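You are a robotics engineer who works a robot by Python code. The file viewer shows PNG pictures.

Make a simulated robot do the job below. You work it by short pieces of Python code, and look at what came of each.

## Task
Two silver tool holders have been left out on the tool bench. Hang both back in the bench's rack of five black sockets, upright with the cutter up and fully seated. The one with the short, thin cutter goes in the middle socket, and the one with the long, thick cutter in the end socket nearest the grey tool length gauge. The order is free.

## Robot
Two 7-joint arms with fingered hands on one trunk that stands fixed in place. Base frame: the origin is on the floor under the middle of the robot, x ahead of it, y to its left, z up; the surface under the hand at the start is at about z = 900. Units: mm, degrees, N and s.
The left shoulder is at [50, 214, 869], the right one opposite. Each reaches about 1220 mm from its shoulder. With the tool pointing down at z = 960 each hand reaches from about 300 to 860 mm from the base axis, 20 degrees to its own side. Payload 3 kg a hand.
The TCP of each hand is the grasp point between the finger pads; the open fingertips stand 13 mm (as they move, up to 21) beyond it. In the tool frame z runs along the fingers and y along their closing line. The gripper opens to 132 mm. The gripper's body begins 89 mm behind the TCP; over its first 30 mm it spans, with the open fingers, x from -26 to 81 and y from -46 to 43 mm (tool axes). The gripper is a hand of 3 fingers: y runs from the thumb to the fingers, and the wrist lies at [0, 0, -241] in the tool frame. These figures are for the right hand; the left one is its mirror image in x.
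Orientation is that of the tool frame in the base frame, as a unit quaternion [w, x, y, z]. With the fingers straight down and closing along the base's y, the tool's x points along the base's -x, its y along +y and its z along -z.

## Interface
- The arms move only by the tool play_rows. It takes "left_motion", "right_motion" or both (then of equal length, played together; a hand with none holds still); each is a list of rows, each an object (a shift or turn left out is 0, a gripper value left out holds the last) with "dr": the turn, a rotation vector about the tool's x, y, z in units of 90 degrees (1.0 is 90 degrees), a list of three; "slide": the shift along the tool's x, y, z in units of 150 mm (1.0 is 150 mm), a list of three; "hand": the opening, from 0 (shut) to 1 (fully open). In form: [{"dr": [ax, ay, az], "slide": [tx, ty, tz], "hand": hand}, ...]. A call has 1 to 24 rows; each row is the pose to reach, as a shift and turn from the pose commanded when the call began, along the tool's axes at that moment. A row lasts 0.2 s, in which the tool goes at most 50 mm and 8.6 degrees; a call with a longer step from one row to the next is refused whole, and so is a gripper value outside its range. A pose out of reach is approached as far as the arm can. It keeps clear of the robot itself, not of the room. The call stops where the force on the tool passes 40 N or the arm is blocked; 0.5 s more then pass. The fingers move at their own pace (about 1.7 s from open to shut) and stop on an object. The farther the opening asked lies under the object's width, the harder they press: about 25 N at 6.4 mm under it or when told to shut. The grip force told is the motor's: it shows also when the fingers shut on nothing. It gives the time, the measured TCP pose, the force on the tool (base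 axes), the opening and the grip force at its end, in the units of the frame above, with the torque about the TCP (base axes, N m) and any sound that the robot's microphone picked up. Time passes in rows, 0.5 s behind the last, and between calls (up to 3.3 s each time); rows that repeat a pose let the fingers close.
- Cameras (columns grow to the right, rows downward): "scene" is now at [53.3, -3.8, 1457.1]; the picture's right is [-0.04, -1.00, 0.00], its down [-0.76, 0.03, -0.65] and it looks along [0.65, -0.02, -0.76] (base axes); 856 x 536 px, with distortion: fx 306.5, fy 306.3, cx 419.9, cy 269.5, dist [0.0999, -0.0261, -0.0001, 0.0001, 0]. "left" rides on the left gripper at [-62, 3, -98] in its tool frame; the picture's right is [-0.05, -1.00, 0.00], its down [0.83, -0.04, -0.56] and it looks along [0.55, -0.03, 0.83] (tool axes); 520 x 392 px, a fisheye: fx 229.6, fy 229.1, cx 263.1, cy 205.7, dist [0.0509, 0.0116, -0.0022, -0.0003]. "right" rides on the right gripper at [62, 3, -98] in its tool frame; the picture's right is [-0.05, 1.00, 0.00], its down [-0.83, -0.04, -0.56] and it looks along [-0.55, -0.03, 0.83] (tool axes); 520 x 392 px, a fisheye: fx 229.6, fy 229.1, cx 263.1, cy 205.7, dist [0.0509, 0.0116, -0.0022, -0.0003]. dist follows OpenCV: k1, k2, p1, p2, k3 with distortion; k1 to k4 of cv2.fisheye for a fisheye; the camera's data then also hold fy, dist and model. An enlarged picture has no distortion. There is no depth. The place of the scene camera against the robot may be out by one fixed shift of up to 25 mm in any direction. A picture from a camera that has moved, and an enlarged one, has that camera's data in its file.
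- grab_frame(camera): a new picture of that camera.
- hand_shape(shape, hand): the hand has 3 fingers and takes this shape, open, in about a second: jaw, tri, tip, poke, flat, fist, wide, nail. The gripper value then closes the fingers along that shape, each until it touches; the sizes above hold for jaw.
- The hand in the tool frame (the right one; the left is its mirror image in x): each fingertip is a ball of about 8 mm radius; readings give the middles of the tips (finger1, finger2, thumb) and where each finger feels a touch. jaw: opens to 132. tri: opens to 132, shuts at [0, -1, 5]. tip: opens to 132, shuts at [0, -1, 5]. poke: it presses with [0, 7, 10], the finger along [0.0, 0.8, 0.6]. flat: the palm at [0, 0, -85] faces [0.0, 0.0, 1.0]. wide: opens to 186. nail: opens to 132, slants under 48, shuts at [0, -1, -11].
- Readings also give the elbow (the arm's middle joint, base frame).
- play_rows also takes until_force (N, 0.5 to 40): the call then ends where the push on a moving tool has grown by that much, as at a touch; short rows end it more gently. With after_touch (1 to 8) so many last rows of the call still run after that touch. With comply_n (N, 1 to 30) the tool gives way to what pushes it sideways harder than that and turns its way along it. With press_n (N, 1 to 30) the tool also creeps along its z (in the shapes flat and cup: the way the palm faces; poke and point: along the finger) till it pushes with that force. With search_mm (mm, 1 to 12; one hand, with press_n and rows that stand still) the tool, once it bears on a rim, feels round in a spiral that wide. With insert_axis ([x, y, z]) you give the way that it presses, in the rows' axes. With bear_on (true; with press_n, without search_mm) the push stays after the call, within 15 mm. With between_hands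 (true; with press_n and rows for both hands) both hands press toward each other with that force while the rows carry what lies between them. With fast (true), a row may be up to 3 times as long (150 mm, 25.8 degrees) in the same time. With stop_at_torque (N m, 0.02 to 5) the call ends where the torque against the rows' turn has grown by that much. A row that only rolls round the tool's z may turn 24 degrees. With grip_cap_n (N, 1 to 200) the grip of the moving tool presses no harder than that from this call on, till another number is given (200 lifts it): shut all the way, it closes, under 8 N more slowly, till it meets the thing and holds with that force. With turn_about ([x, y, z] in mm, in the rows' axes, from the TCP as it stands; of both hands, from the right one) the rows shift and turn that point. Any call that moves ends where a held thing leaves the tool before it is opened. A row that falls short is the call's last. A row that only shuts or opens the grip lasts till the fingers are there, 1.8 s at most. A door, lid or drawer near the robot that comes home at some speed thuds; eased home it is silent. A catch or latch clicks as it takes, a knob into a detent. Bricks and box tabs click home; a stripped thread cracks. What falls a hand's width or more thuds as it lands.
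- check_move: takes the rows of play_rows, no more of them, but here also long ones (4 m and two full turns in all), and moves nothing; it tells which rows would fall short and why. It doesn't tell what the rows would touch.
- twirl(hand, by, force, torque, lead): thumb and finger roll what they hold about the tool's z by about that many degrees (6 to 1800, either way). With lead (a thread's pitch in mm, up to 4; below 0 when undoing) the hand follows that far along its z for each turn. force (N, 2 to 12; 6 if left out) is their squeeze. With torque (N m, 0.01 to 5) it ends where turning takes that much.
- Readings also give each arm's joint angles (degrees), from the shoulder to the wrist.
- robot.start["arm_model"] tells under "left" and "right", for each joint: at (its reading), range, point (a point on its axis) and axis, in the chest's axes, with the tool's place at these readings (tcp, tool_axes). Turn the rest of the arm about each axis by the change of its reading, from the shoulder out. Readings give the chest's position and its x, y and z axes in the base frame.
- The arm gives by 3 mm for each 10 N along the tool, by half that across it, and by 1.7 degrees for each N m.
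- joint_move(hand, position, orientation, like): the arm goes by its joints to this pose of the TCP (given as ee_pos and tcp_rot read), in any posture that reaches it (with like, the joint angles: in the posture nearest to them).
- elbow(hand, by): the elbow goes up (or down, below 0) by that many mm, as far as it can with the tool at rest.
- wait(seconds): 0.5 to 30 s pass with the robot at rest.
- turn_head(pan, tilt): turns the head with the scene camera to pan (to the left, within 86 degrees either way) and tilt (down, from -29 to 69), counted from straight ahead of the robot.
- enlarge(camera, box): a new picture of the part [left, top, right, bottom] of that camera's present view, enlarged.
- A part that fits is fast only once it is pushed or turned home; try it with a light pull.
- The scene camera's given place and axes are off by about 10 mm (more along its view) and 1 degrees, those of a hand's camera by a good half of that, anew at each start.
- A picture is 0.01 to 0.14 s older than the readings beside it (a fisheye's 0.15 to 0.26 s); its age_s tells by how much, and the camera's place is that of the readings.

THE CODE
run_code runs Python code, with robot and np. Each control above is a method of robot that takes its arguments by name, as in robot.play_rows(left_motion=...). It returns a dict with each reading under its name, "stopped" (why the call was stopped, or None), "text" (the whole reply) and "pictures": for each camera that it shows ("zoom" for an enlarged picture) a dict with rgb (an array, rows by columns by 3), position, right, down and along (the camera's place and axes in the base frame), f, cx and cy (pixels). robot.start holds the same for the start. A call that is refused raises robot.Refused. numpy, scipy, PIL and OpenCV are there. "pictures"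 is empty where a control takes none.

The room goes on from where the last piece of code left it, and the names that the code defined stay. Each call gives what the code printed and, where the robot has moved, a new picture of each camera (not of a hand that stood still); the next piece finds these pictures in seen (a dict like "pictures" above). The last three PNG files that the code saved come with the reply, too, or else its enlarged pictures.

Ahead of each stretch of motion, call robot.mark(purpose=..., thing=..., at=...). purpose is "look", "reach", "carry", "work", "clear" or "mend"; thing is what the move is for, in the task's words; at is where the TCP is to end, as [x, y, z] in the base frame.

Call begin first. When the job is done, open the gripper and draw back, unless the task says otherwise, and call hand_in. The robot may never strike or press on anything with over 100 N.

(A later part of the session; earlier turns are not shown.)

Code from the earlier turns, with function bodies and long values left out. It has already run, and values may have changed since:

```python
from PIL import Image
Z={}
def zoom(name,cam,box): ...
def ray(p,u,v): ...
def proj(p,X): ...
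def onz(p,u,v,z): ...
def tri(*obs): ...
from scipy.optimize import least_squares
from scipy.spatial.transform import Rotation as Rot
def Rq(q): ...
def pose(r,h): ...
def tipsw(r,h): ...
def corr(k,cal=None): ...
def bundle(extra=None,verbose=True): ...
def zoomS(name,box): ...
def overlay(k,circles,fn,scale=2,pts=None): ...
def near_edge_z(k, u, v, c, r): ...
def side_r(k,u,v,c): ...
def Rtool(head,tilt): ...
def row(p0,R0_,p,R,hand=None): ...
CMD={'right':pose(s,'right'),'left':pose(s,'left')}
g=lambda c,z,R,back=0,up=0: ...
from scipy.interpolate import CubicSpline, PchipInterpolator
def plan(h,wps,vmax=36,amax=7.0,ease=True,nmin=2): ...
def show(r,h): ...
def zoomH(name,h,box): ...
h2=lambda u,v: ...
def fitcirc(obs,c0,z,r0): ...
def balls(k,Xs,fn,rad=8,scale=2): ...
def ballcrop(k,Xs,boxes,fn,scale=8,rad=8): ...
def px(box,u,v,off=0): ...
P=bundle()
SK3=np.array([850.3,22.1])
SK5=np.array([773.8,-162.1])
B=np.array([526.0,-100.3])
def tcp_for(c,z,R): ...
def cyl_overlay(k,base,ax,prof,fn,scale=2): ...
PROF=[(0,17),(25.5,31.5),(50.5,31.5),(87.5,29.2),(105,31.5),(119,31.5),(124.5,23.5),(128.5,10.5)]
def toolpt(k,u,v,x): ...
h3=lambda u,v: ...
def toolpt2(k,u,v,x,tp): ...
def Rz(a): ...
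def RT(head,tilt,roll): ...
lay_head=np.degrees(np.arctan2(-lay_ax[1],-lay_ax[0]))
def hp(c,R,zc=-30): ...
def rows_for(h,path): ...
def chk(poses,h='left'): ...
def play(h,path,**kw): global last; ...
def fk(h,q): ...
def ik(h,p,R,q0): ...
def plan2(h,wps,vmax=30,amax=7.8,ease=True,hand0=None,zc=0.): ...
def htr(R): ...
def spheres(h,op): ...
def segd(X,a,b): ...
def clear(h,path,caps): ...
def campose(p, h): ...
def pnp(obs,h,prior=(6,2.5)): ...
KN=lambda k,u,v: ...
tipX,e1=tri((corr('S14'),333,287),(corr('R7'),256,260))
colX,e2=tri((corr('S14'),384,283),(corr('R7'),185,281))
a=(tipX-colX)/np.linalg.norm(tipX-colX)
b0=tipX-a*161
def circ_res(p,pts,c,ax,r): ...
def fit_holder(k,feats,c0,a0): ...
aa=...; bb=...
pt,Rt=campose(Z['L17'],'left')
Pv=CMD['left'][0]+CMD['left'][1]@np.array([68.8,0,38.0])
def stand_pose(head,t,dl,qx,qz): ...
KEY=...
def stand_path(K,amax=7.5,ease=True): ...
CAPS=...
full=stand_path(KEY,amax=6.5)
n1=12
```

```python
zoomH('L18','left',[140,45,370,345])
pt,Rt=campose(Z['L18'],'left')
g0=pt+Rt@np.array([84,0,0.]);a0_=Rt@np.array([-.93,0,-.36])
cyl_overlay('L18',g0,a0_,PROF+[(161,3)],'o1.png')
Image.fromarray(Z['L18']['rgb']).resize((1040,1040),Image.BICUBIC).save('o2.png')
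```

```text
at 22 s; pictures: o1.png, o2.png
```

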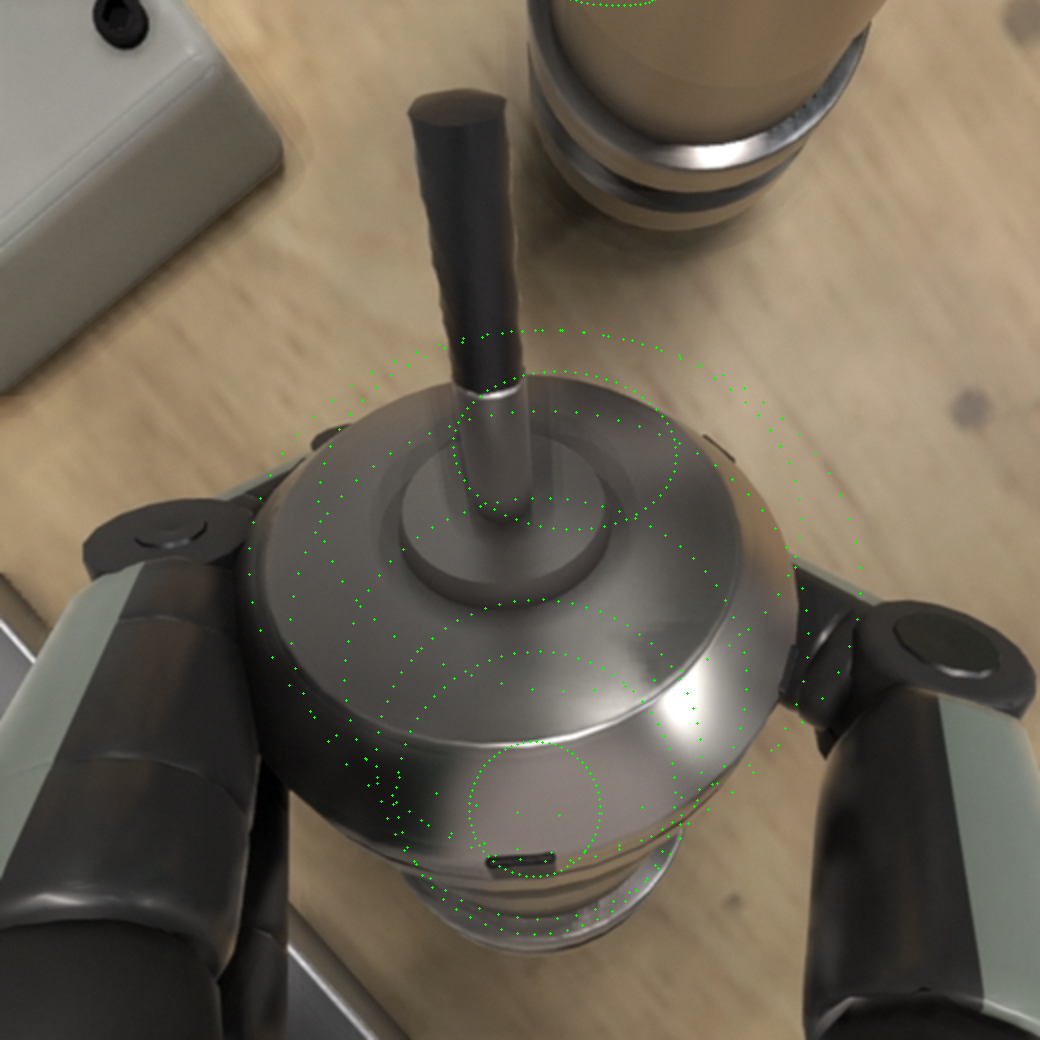

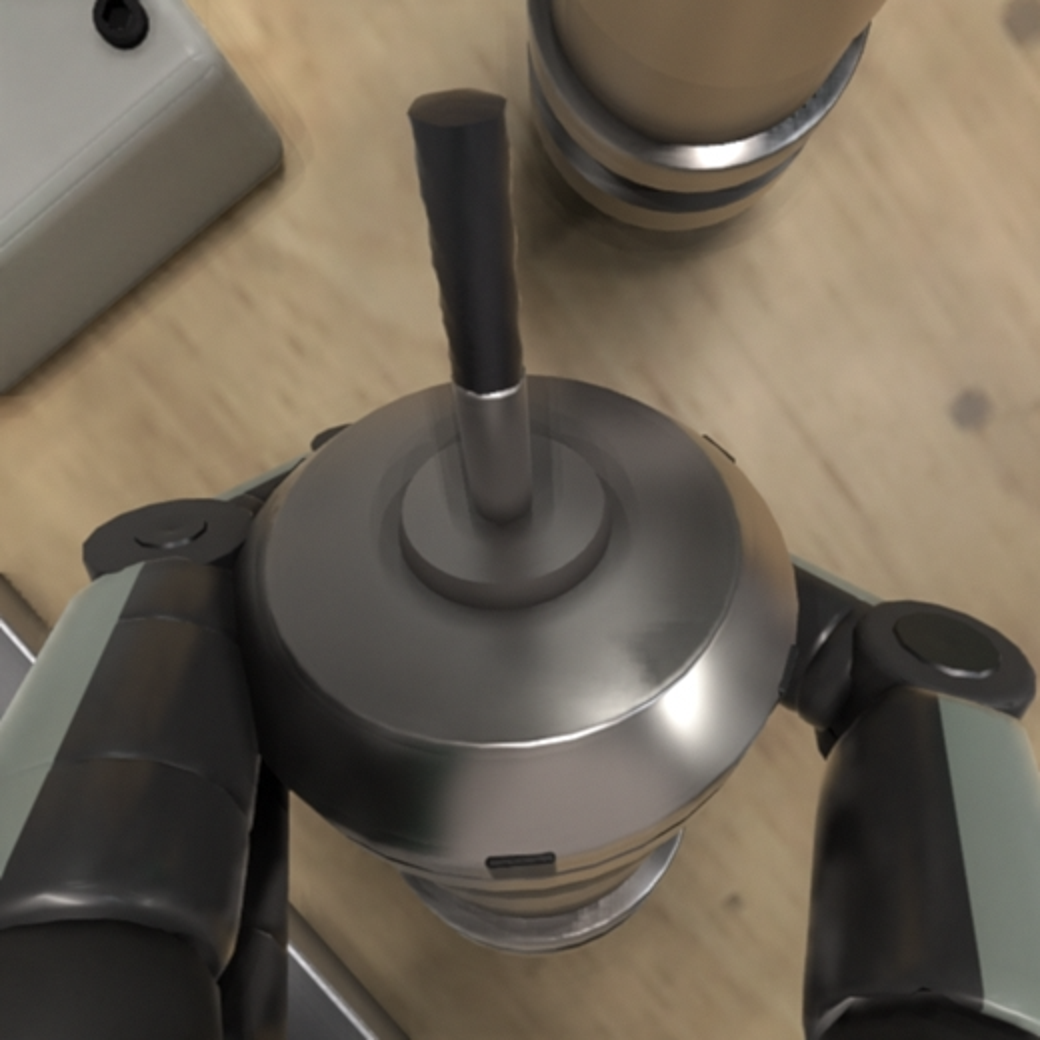

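```python
def fit_holder(k,feats,tip,c0,a0,stip=162.,h='left',fn=None):
    p=corr(k)
    def unp(x):
        a=x[3:]/np.linalg.norm(x[3:]);return x[:3],a
    def res(x):
        b,a=unp(x);r=[np.linalg.norm(x[3:])-1]
        for sd,rad,pts in feats: r+=circ_res(p,[h2(*q) for q in pts],b+a*sd,a,rad)
        if tip is not None:
            o,d=ray(p,*h2(*tip));r+=list(np.cross(d,b+a*stip-o))
        return r
    so=least_squares(res,np.r_[c0,a0]);b,a=unp(so.x)
    pt,Rt=campose(Z[k],h);bt=Rt.T@(b-pt);at=Rt.T@a
    print('res',np.round(so.fun,1));print('world base',b.round(1),'axis',a.round(3),'elev',round(np.degrees(np.arcsin(a[2])),1))
    print('tool base',bt.round(1),'axis',at.round(3),'s78',(bt+78*at).round(1),'delta',round(np.degrees(np.arcsin(-at[2])),1))
    if fn: cyl_overlay(k,b,a,PROF+[(stip,3)],fn)
    return b,a,bt,at
res=fit_holder('L18',[(124.5,23.5,[(266,580),(500,746),(741,545),(540,376),(380,722),(660,695)]),(128.5,10.3,[(403,520),(500,583),(606,510)]),(49,31.3,[(545,944),(678,830),(420,882)])],(458,108),g0,a0_,fn='o1.png')
```

```text
res [ 0.   0.7 -0.1  0.3  0.2 -0.   0.1 -0.4 -0.3 -0.2  1.1 -0.7 -0.9 -0.4
  0.5 -0. ]
world base [689.1 -38.7 911.2] axis [-0.552 -0.345  0.759] elev 49.4
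tool base [89.6 -2.   0.1] axis [-0.928  0.06  -0.367] s78 [ 17.2   2.7 -28.5] delta 21.5
at 22 s; pictures: o1.png
```

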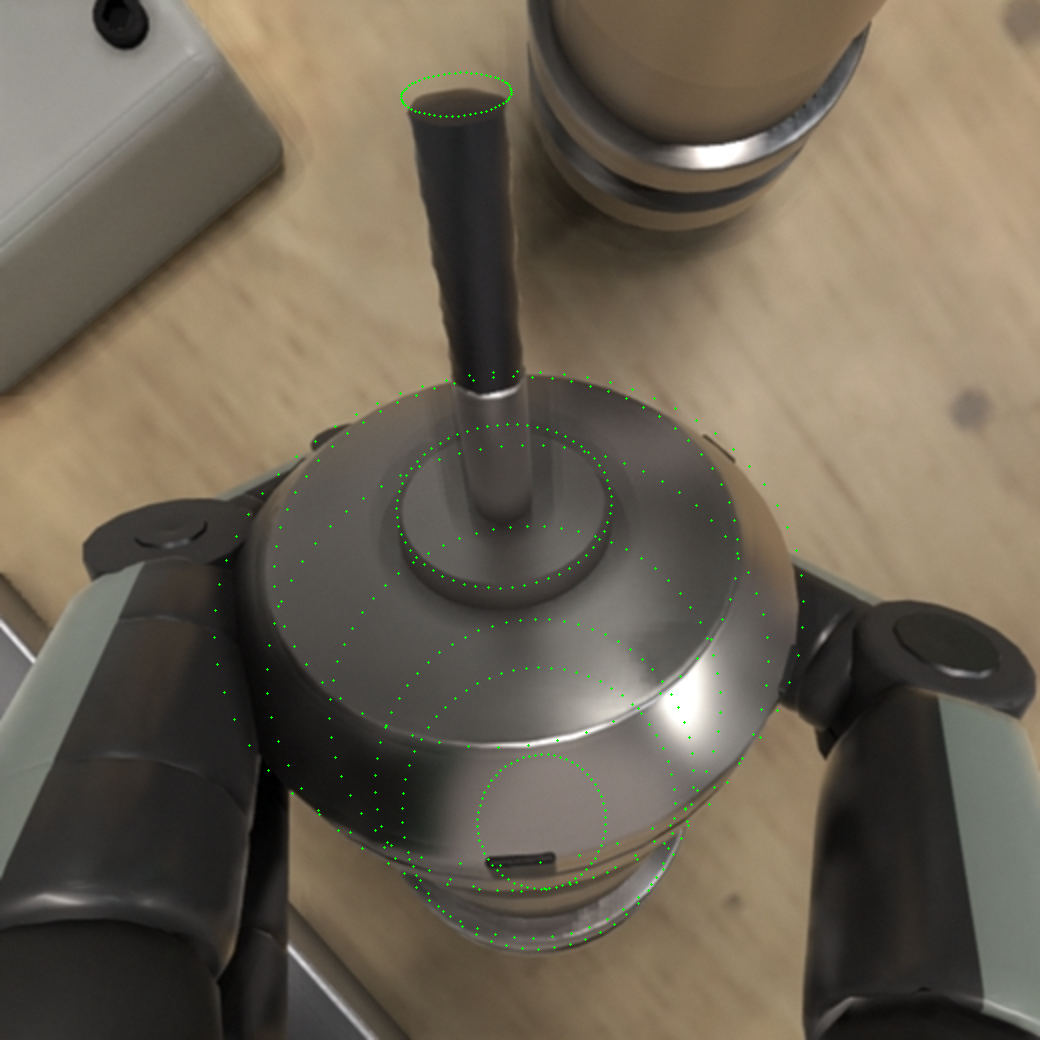

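```python
rest=full[n1:]
p1,R1_,_=full[n1-1];p2,R2_,_=rest[0]
half=((p1+p2)/2,R1_@Rot.from_rotvec(Rot.from_matrix(R1_.T@R2_).as_rotvec()/2).as_matrix(),0.0)
robot.mark(purpose='mend',thing='tool holder with the short, thin cutter',at=full[-1][0].round(0).tolist())
r=play('left',[half]+rest)
```

```text
t 26.6 stopped None | pos [727.7 -74.  974.9] err [1.9 3.1 4.3] rot err [ 0.42  0.32 -0.24]
 F [2.8, 2.3, 0.7] T [0.35, 0.1, -0.29] w 9.9 grip 25.0 tips [[-12.5, 4.1, 0.9], [12.1, 3.3, 0.2], [0.4, -6.0, 0.3]]
 other: {'left_touch': [[-11.4, 26.6, -28.5], [11.5, 30.0, -52.2], [-1.5, -19.0, -25.7]], "left joints allow a turn about the tool's z of": [320.0, -140.0]} joints [-30.1, 8.4, 36.1, 30.5, -9.7, -10.7, 25.0] elbow [395.9, 257.9, 1196.0]
[]
at 27 s; pictures: scene, left
```

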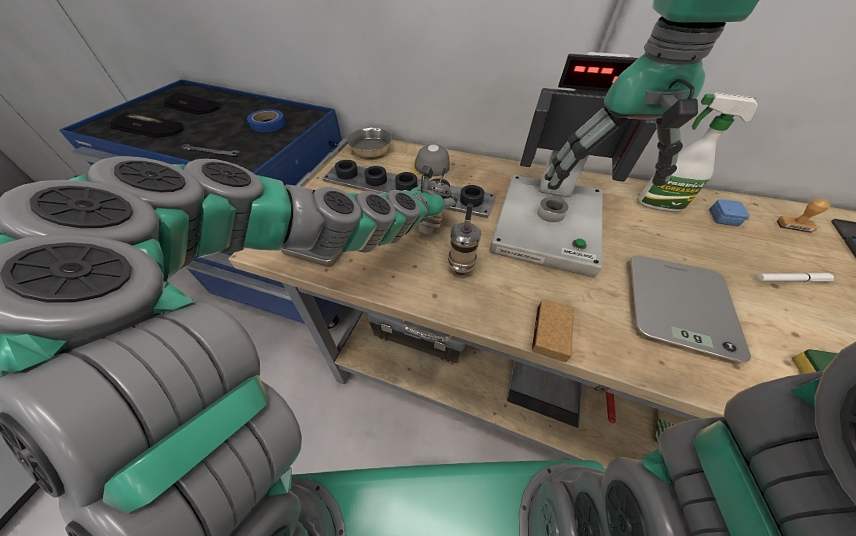

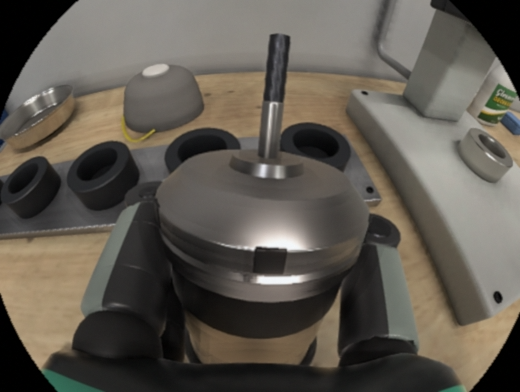

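```python
zoomH('L19','left',[135,25,395,375])
pt,Rt=campose(Z['L19'],'left');print(pt,CMD['left'][0],np.degrees(Rot.from_matrix(Rt@CMD['left'][1].T).as_rotvec()))
Image.fromarray(Z['L19']['rgb']).resize((1040,1040),Image.BICUBIC).save('o1.png')
zoomS('S15',[395,160,485,245])
Image.fromarray(Z['S15']['rgb']).resize((1712,1074),Image.BICUBIC).save('o2.png')
zoomH('R8','right',[360,160,460,260])
Image.fromarray(Z['R8']['rgb']).save('o3.png')
```

```text
[726.9188961  -74.66153958 975.09211146] [725.84850093 -77.12525196 970.57590337] [ 0.45582782  0.0904455  -0.2807947 ]
S15 {'position': [53.3, -3.8, 1457.1], 'right': [-0.0364, -0.9993, 0.0], 'down': [-0.761, 0.0277, -0.6482], 'along': [0.6477, -0.0236, -0.7615], 'f': 1963.0, 'cx': 300.2, 'cy': 692.9, 'age_s': 0.036, 'rgb': (537, 856, 3)}
at 27 s; pictures: o1.png, o2.png, o3.png
```

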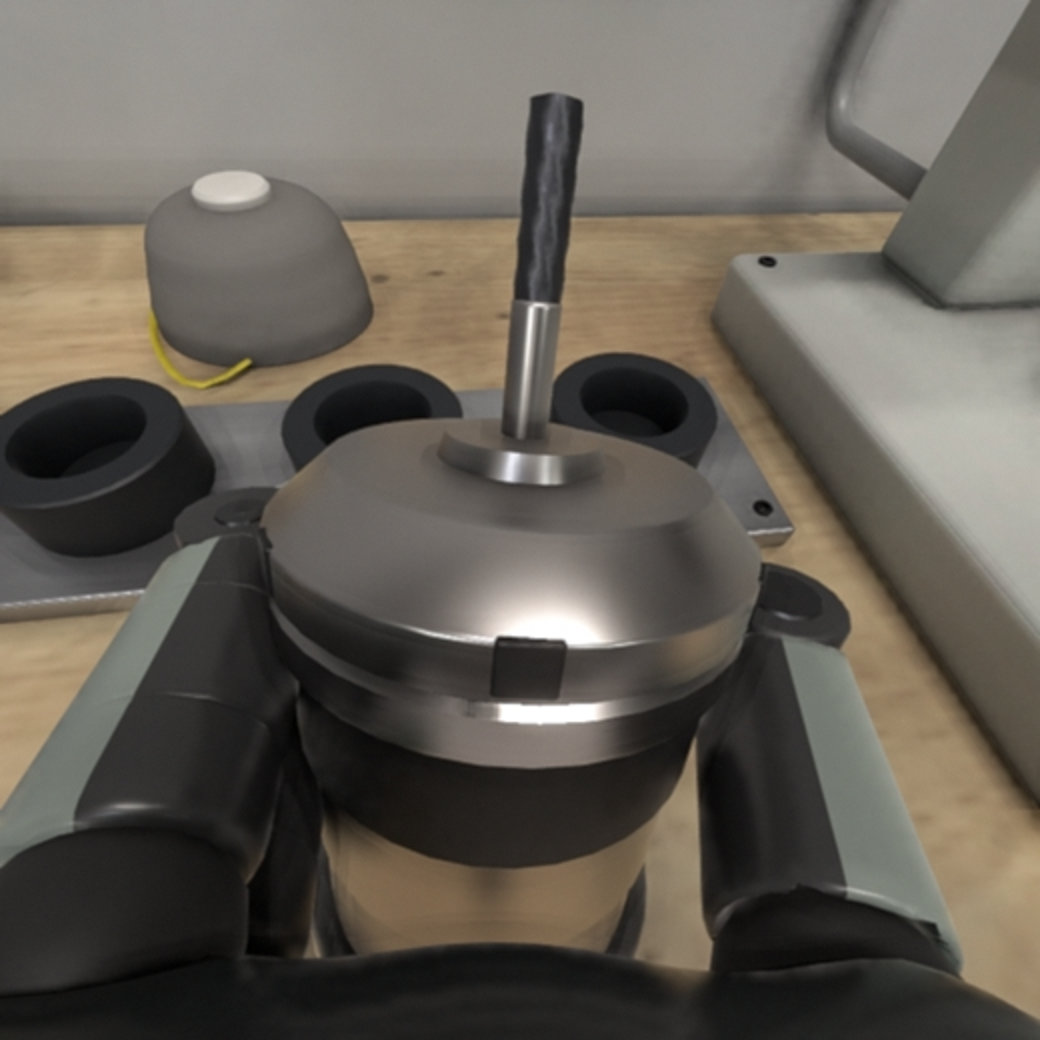

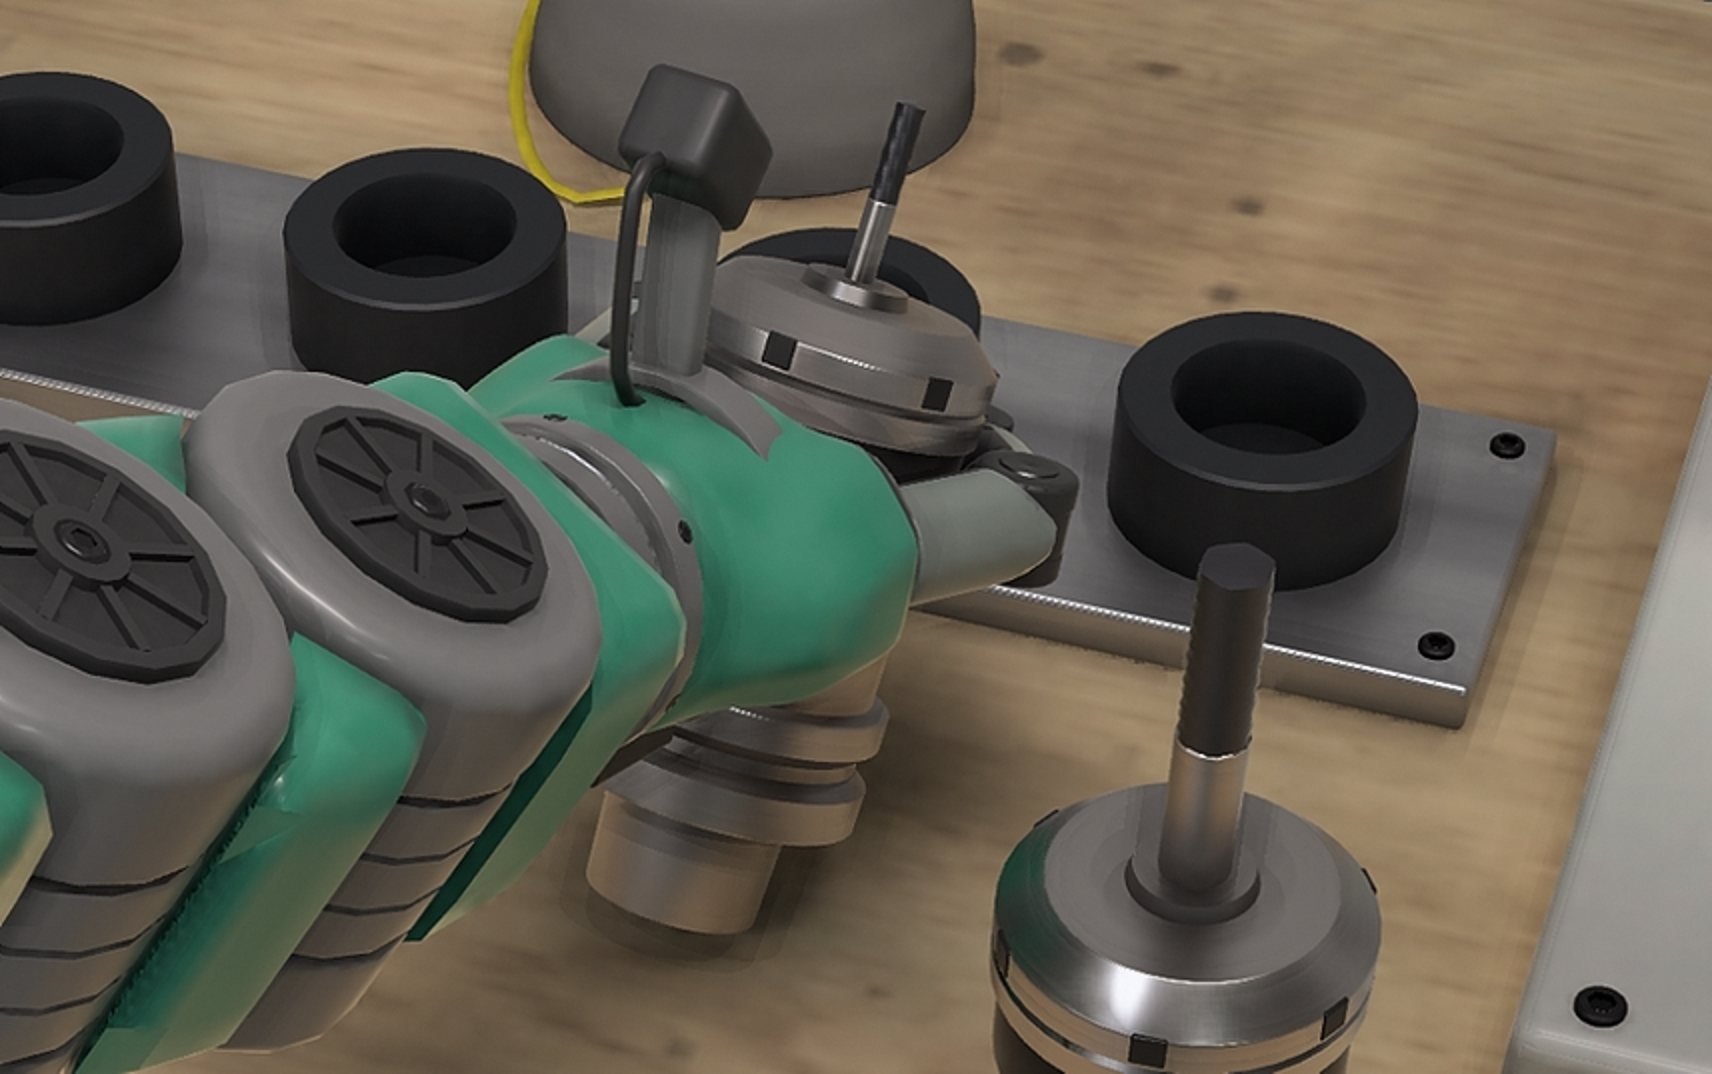

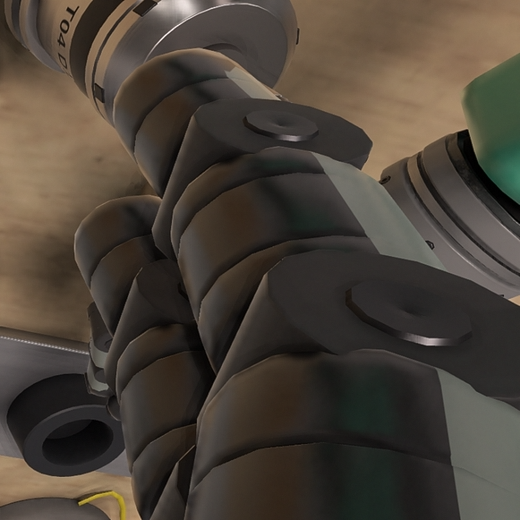

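```python
obs=[('L19',*h2(763,507),P['rs1']),('L19',*h2(767,261),P['G3']),('L19',*h2(231,187),P['valve']),('L19',*h2(634,401),np.r_[SK5,940]),('L19',*h2(77,436),np.r_[SK3,940])]
tp,tR,camf=pnp(obs,'left')
res=fit_holder('L19',[(119,31.5,[(262,520),(400,630),(530,640),(680,635),(760,570)]),(128.5,10.3,[(443,436),(522,454),(603,453)]),(105,31.5,[(400,745),(530,768),(660,742)]),(87.5,29.2,[(360,826),(510,866),(640,828)])],(557,97),pt+Rt@np.array([84,0,-46.]),Rt@np.array([-1,0,0.]),fn='o1.png',stip=161.5)
b,a,bt,at=res
print('true base',tp+tR@bt,'true axis',tR@at)
cyl_overlay('S15',tp+tR@bt,tR@at,PROF+[(161.5,3)],'o2.png')
```

```text
shift [-0.6 -0.4 -0.4] turn [ 0.02  0.51 -0.29] res [1.  0.3 1.  0.9 0.6]
res [-0.  -0.5  0.8 -0.6  0.2 -0.6  0.5 -0.4  0.9 -0.5 -0.3 -0.4  0.4 -0.1
  0.4  0.4  0.5 -0. ]
world base [654.7 -22.9 909.7] axis [ 0.386 -0.296  0.874] elev 60.9
tool base [ 92.1   4.9 -60.5] axis [-0.988 -0.039  0.151] s78 [ 15.1   1.8 -48.7] delta -8.7
true base [653.79543626 -22.86703758 909.9721658 ] true axis [ 0.39188619 -0.29857177  0.87021843]
at 27 s; pictures: o1.png, o2.png
```

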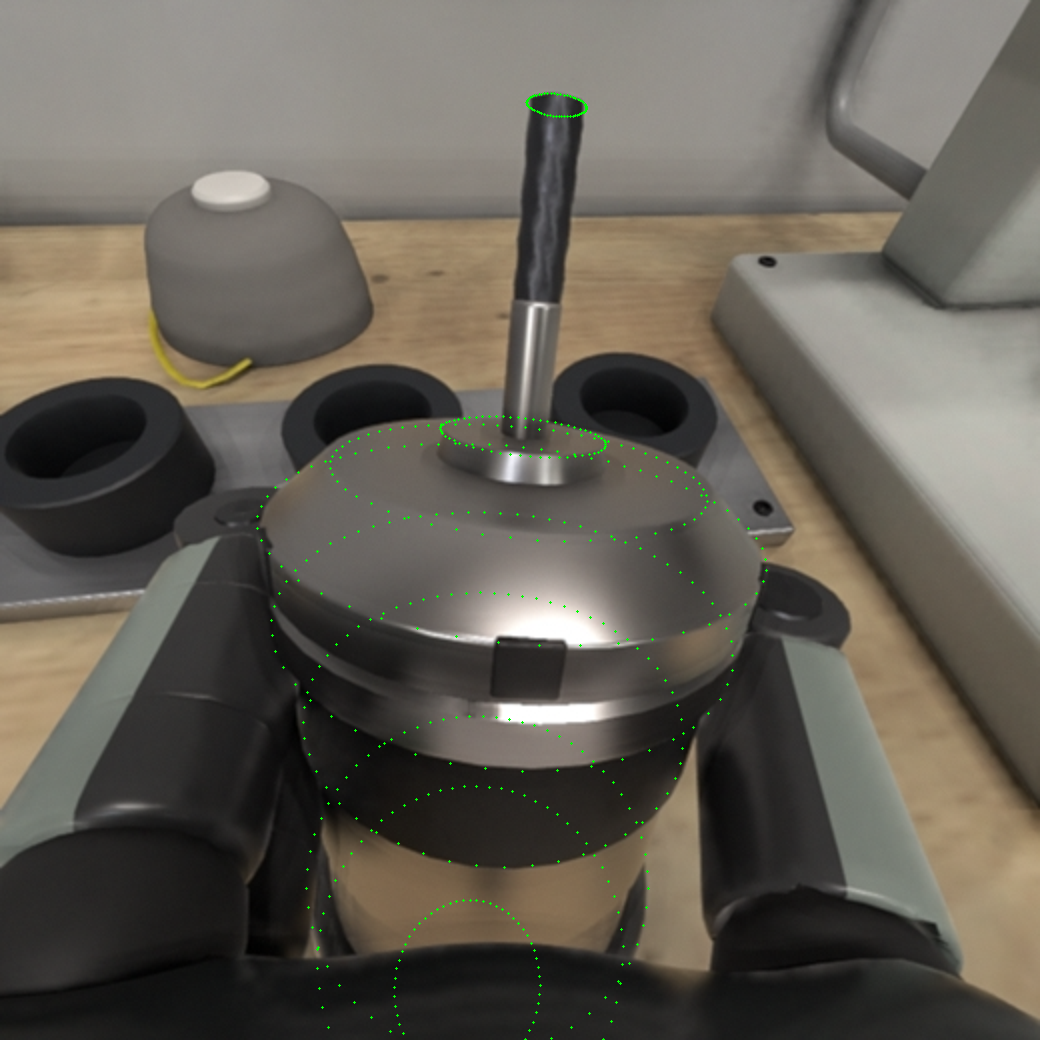

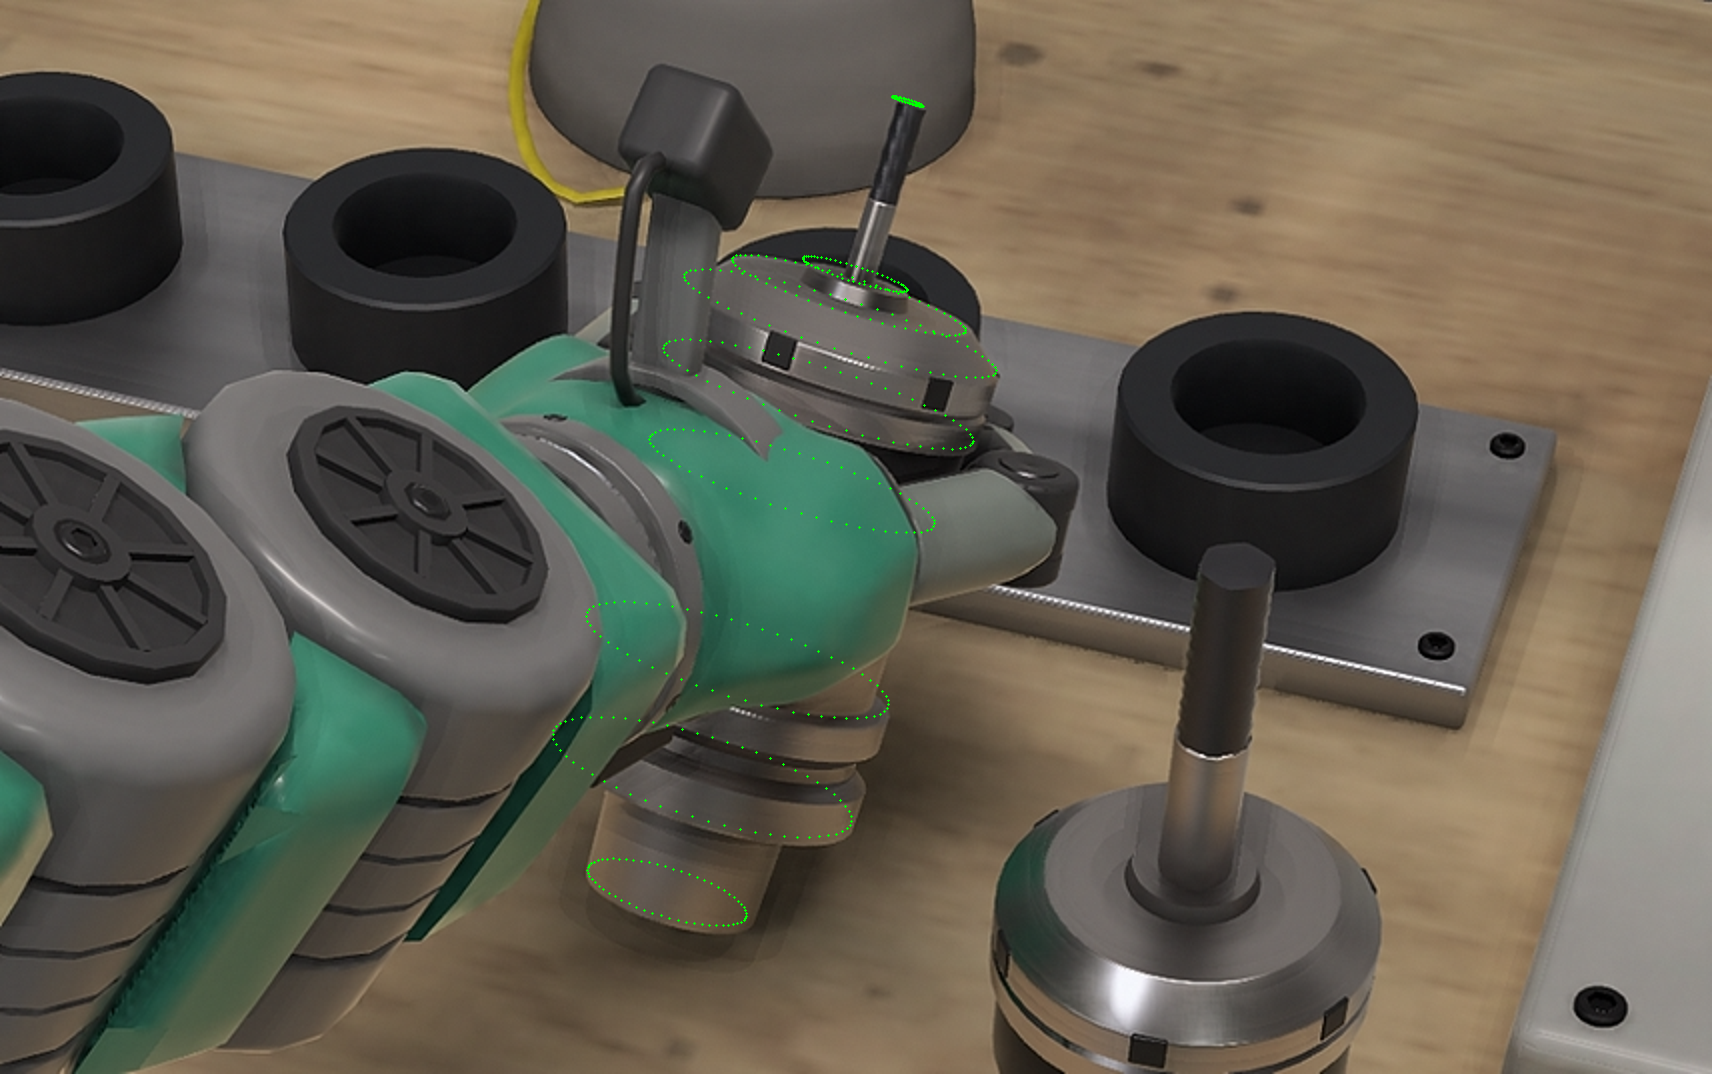

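```python
ZC=-47.
c0=CMD['left'][0]+CMD['left'][1][:,2]*ZC;print(c0)
wps=[(c0,(-32,70,0),0),(c0+[0,0,11],(-32,74,0),0),(c0+[22,-2,24],(-29,84,0),0)]
path=plan2('left',wps,vmax=7,amax=3,zc=ZC);print(len(path))
fut=[(hp((780,5,1040),RT(-20,90,0),ZC),RT(-20,90,0)),(hp((*SK3,1050),RT(-15,90,0),ZC),RT(-15,90,0)),(hp((*SK3,1005),RT(-15,90,0),ZC),RT(-15,90,0))]
r=chk(path+fut)
if 'every row' in r['text']:
    robot.mark(purpose='carry',thing='tool holder with the short, thin cutter',at=fut[-1][0].round(0).tolist())
    r=play('left',path+[path[-1]]*3)
```

```text
[688.39398764 -53.72107451 986.65085011]
9
every row is in reach
t 29.2 stopped None | pos [ 750.2  -77.7 1006.1] err [-1.1  0.7  0.4] rot err [-0.21  0.   -0.03]
 F [-1.3, 0.3, -15.3] T [-0.37, -0.66, 0.05] w 7.4 grip 24.6 tips [[-12.8, 3.5, 0.9], [12.4, 1.0, 0.6], [0.2, -5.0, -0.6]]
 other: {'left_mean force': [0.0, 0.03, -15.26], 'left_touch': [[-12.4, 30.3, -56.5], [11.5, 28.6, -54.8], [0.9, -23.1, -31.5]], 'right_mean force': [0.2, -0.21, 0.19], "left joints allow a turn about the tool's z of": [310.0, -130.0]} joints [-27.5, 10.7, 31.9, 31.5, -31.7, -17.0, 49.4] elbow [416.5, 244.6, 1182.7]
[]
at 29 s; pictures: scene, left
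```

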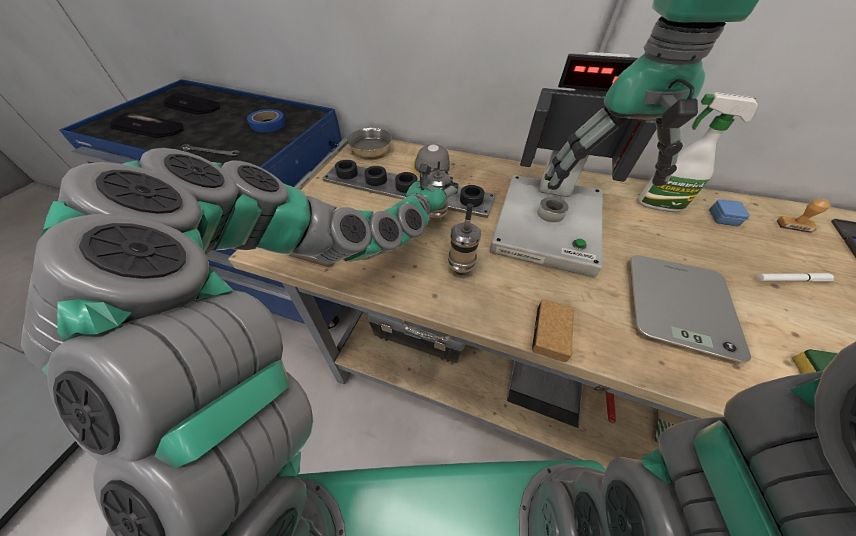

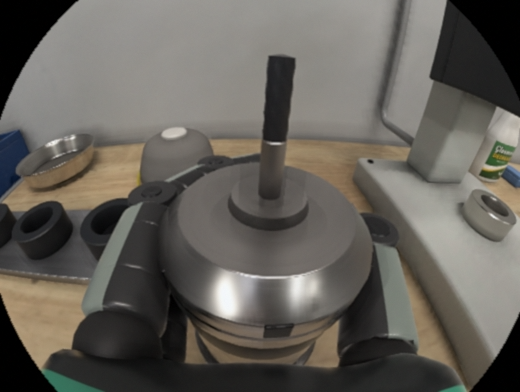

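```python
zoomH('L20','left',[140,40,395,380])
Image.fromarray(Z['L20']['rgb']).resize((1040,1040),Image.BICUBIC).save('o1.png')
zoomS('S16',[395,150,485,235])
Image.fromarray(Z['S16']['rgb']).resize((1712,1074),Image.BICUBIC).save('o2.png')
```

```text
S16 {'position': [53.5, -3.8, 1457.1], 'right': [-0.0364, -0.9993, 0.0], 'down': [-0.7611, 0.0277, -0.6481], 'along': [0.6476, -0.0236, -0.7616], 'f': 1968.4, 'cx': 299.9, 'cy': 756.9, 'age_s': 0.057, 'rgb': (537, 856, 3)}
at 29 s; pictures: o1.png, o2.png
```

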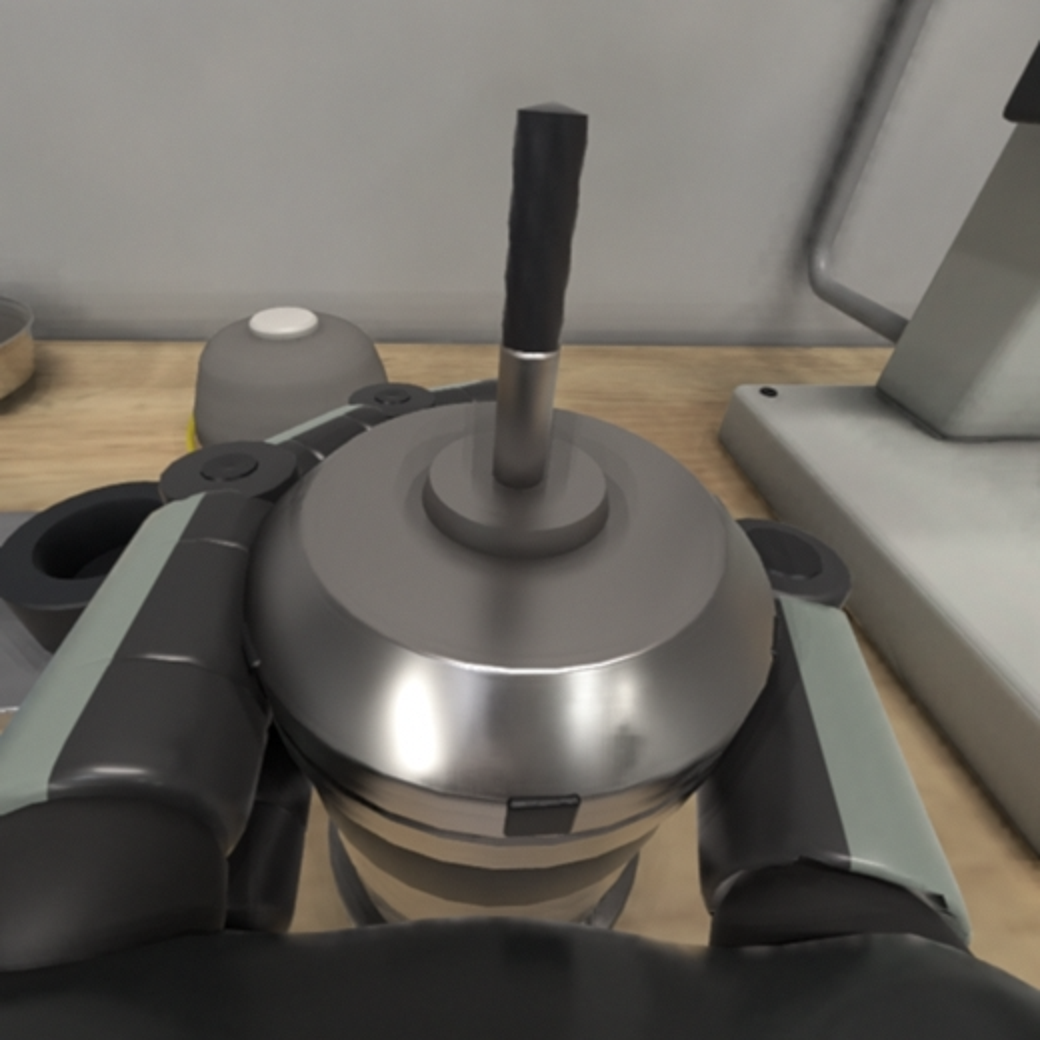

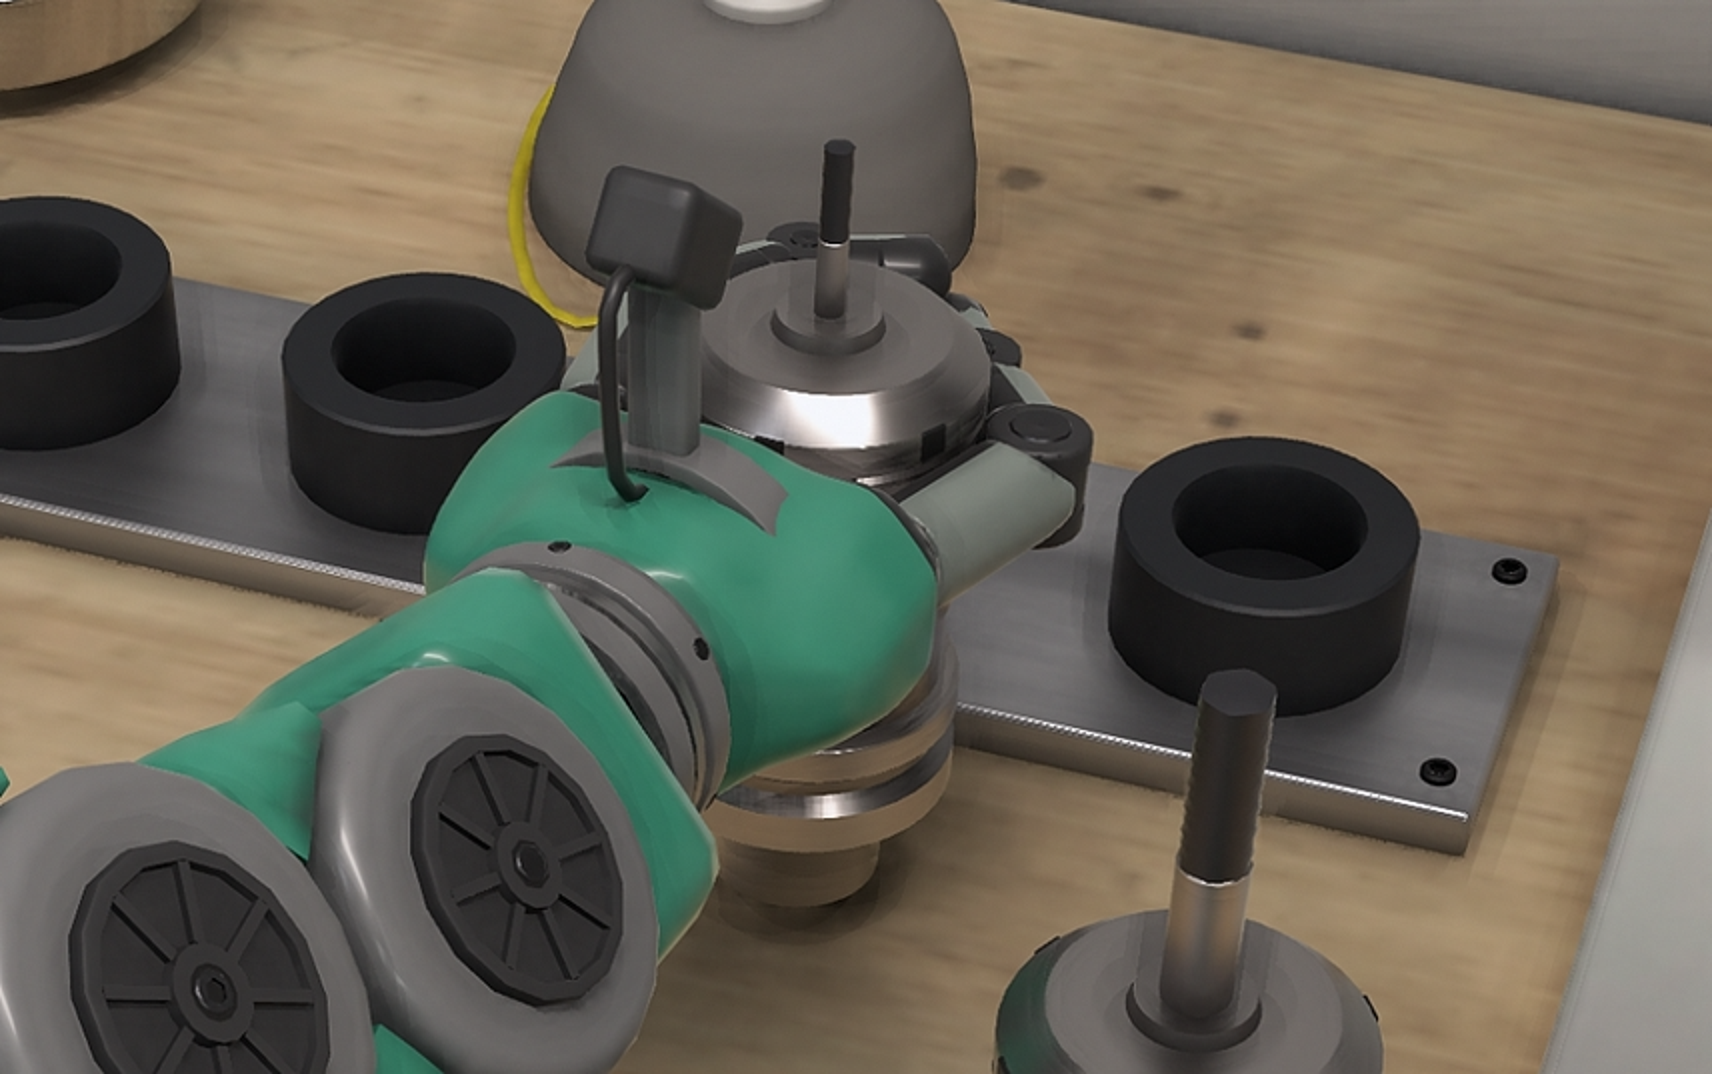

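```python
pt,Rt=campose(Z['L20'],'left')
b,a,bt,at=fit_holder('L20',[(124.5,23.7,[(300,520),(400,643),(520,672),(640,651),(727,545),(470,403),(600,420)]),(128.5,10.3,[(428,478),(515,531),(606,485)]),(119,31.5,[(300,733),(480,797),(680,763)]),(105,31.5,[(400,848),(520,868),(620,848)]),(87.5,29.2,[(420,892),(500,908),(580,893)]),(49,31.3,[(335,868),(637,878)])],(552,110),pt+Rt@np.array([95,0,-46.]),Rt@np.array([-1,0,0.]),fn='o1.png',stip=161.0)
cyl_overlay('S16',b,a,PROF+[(161,3)],'o2.png')
```

```text
res [-0.   0.1 -0.2 -0.  -0.1  0.2  0.3 -0.  -0.2  0.5 -0.3  0.3 -0.3 -0.4
 -0.1 -0.3 -0.2  0.4  0.4  0.5 -0.3 -0.2 -0.1 -0.1  0.3]
world base [703.6 -52.4 912.5] axis [ 0.031 -0.019  0.999] elev 87.9
tool base [ 99.1  -0.3 -43.1] axis [-0.998 -0.004 -0.063] s78 [ 21.3  -0.6 -48.1] delta 3.6
at 29 s; pictures: o1.png, o2.png
```

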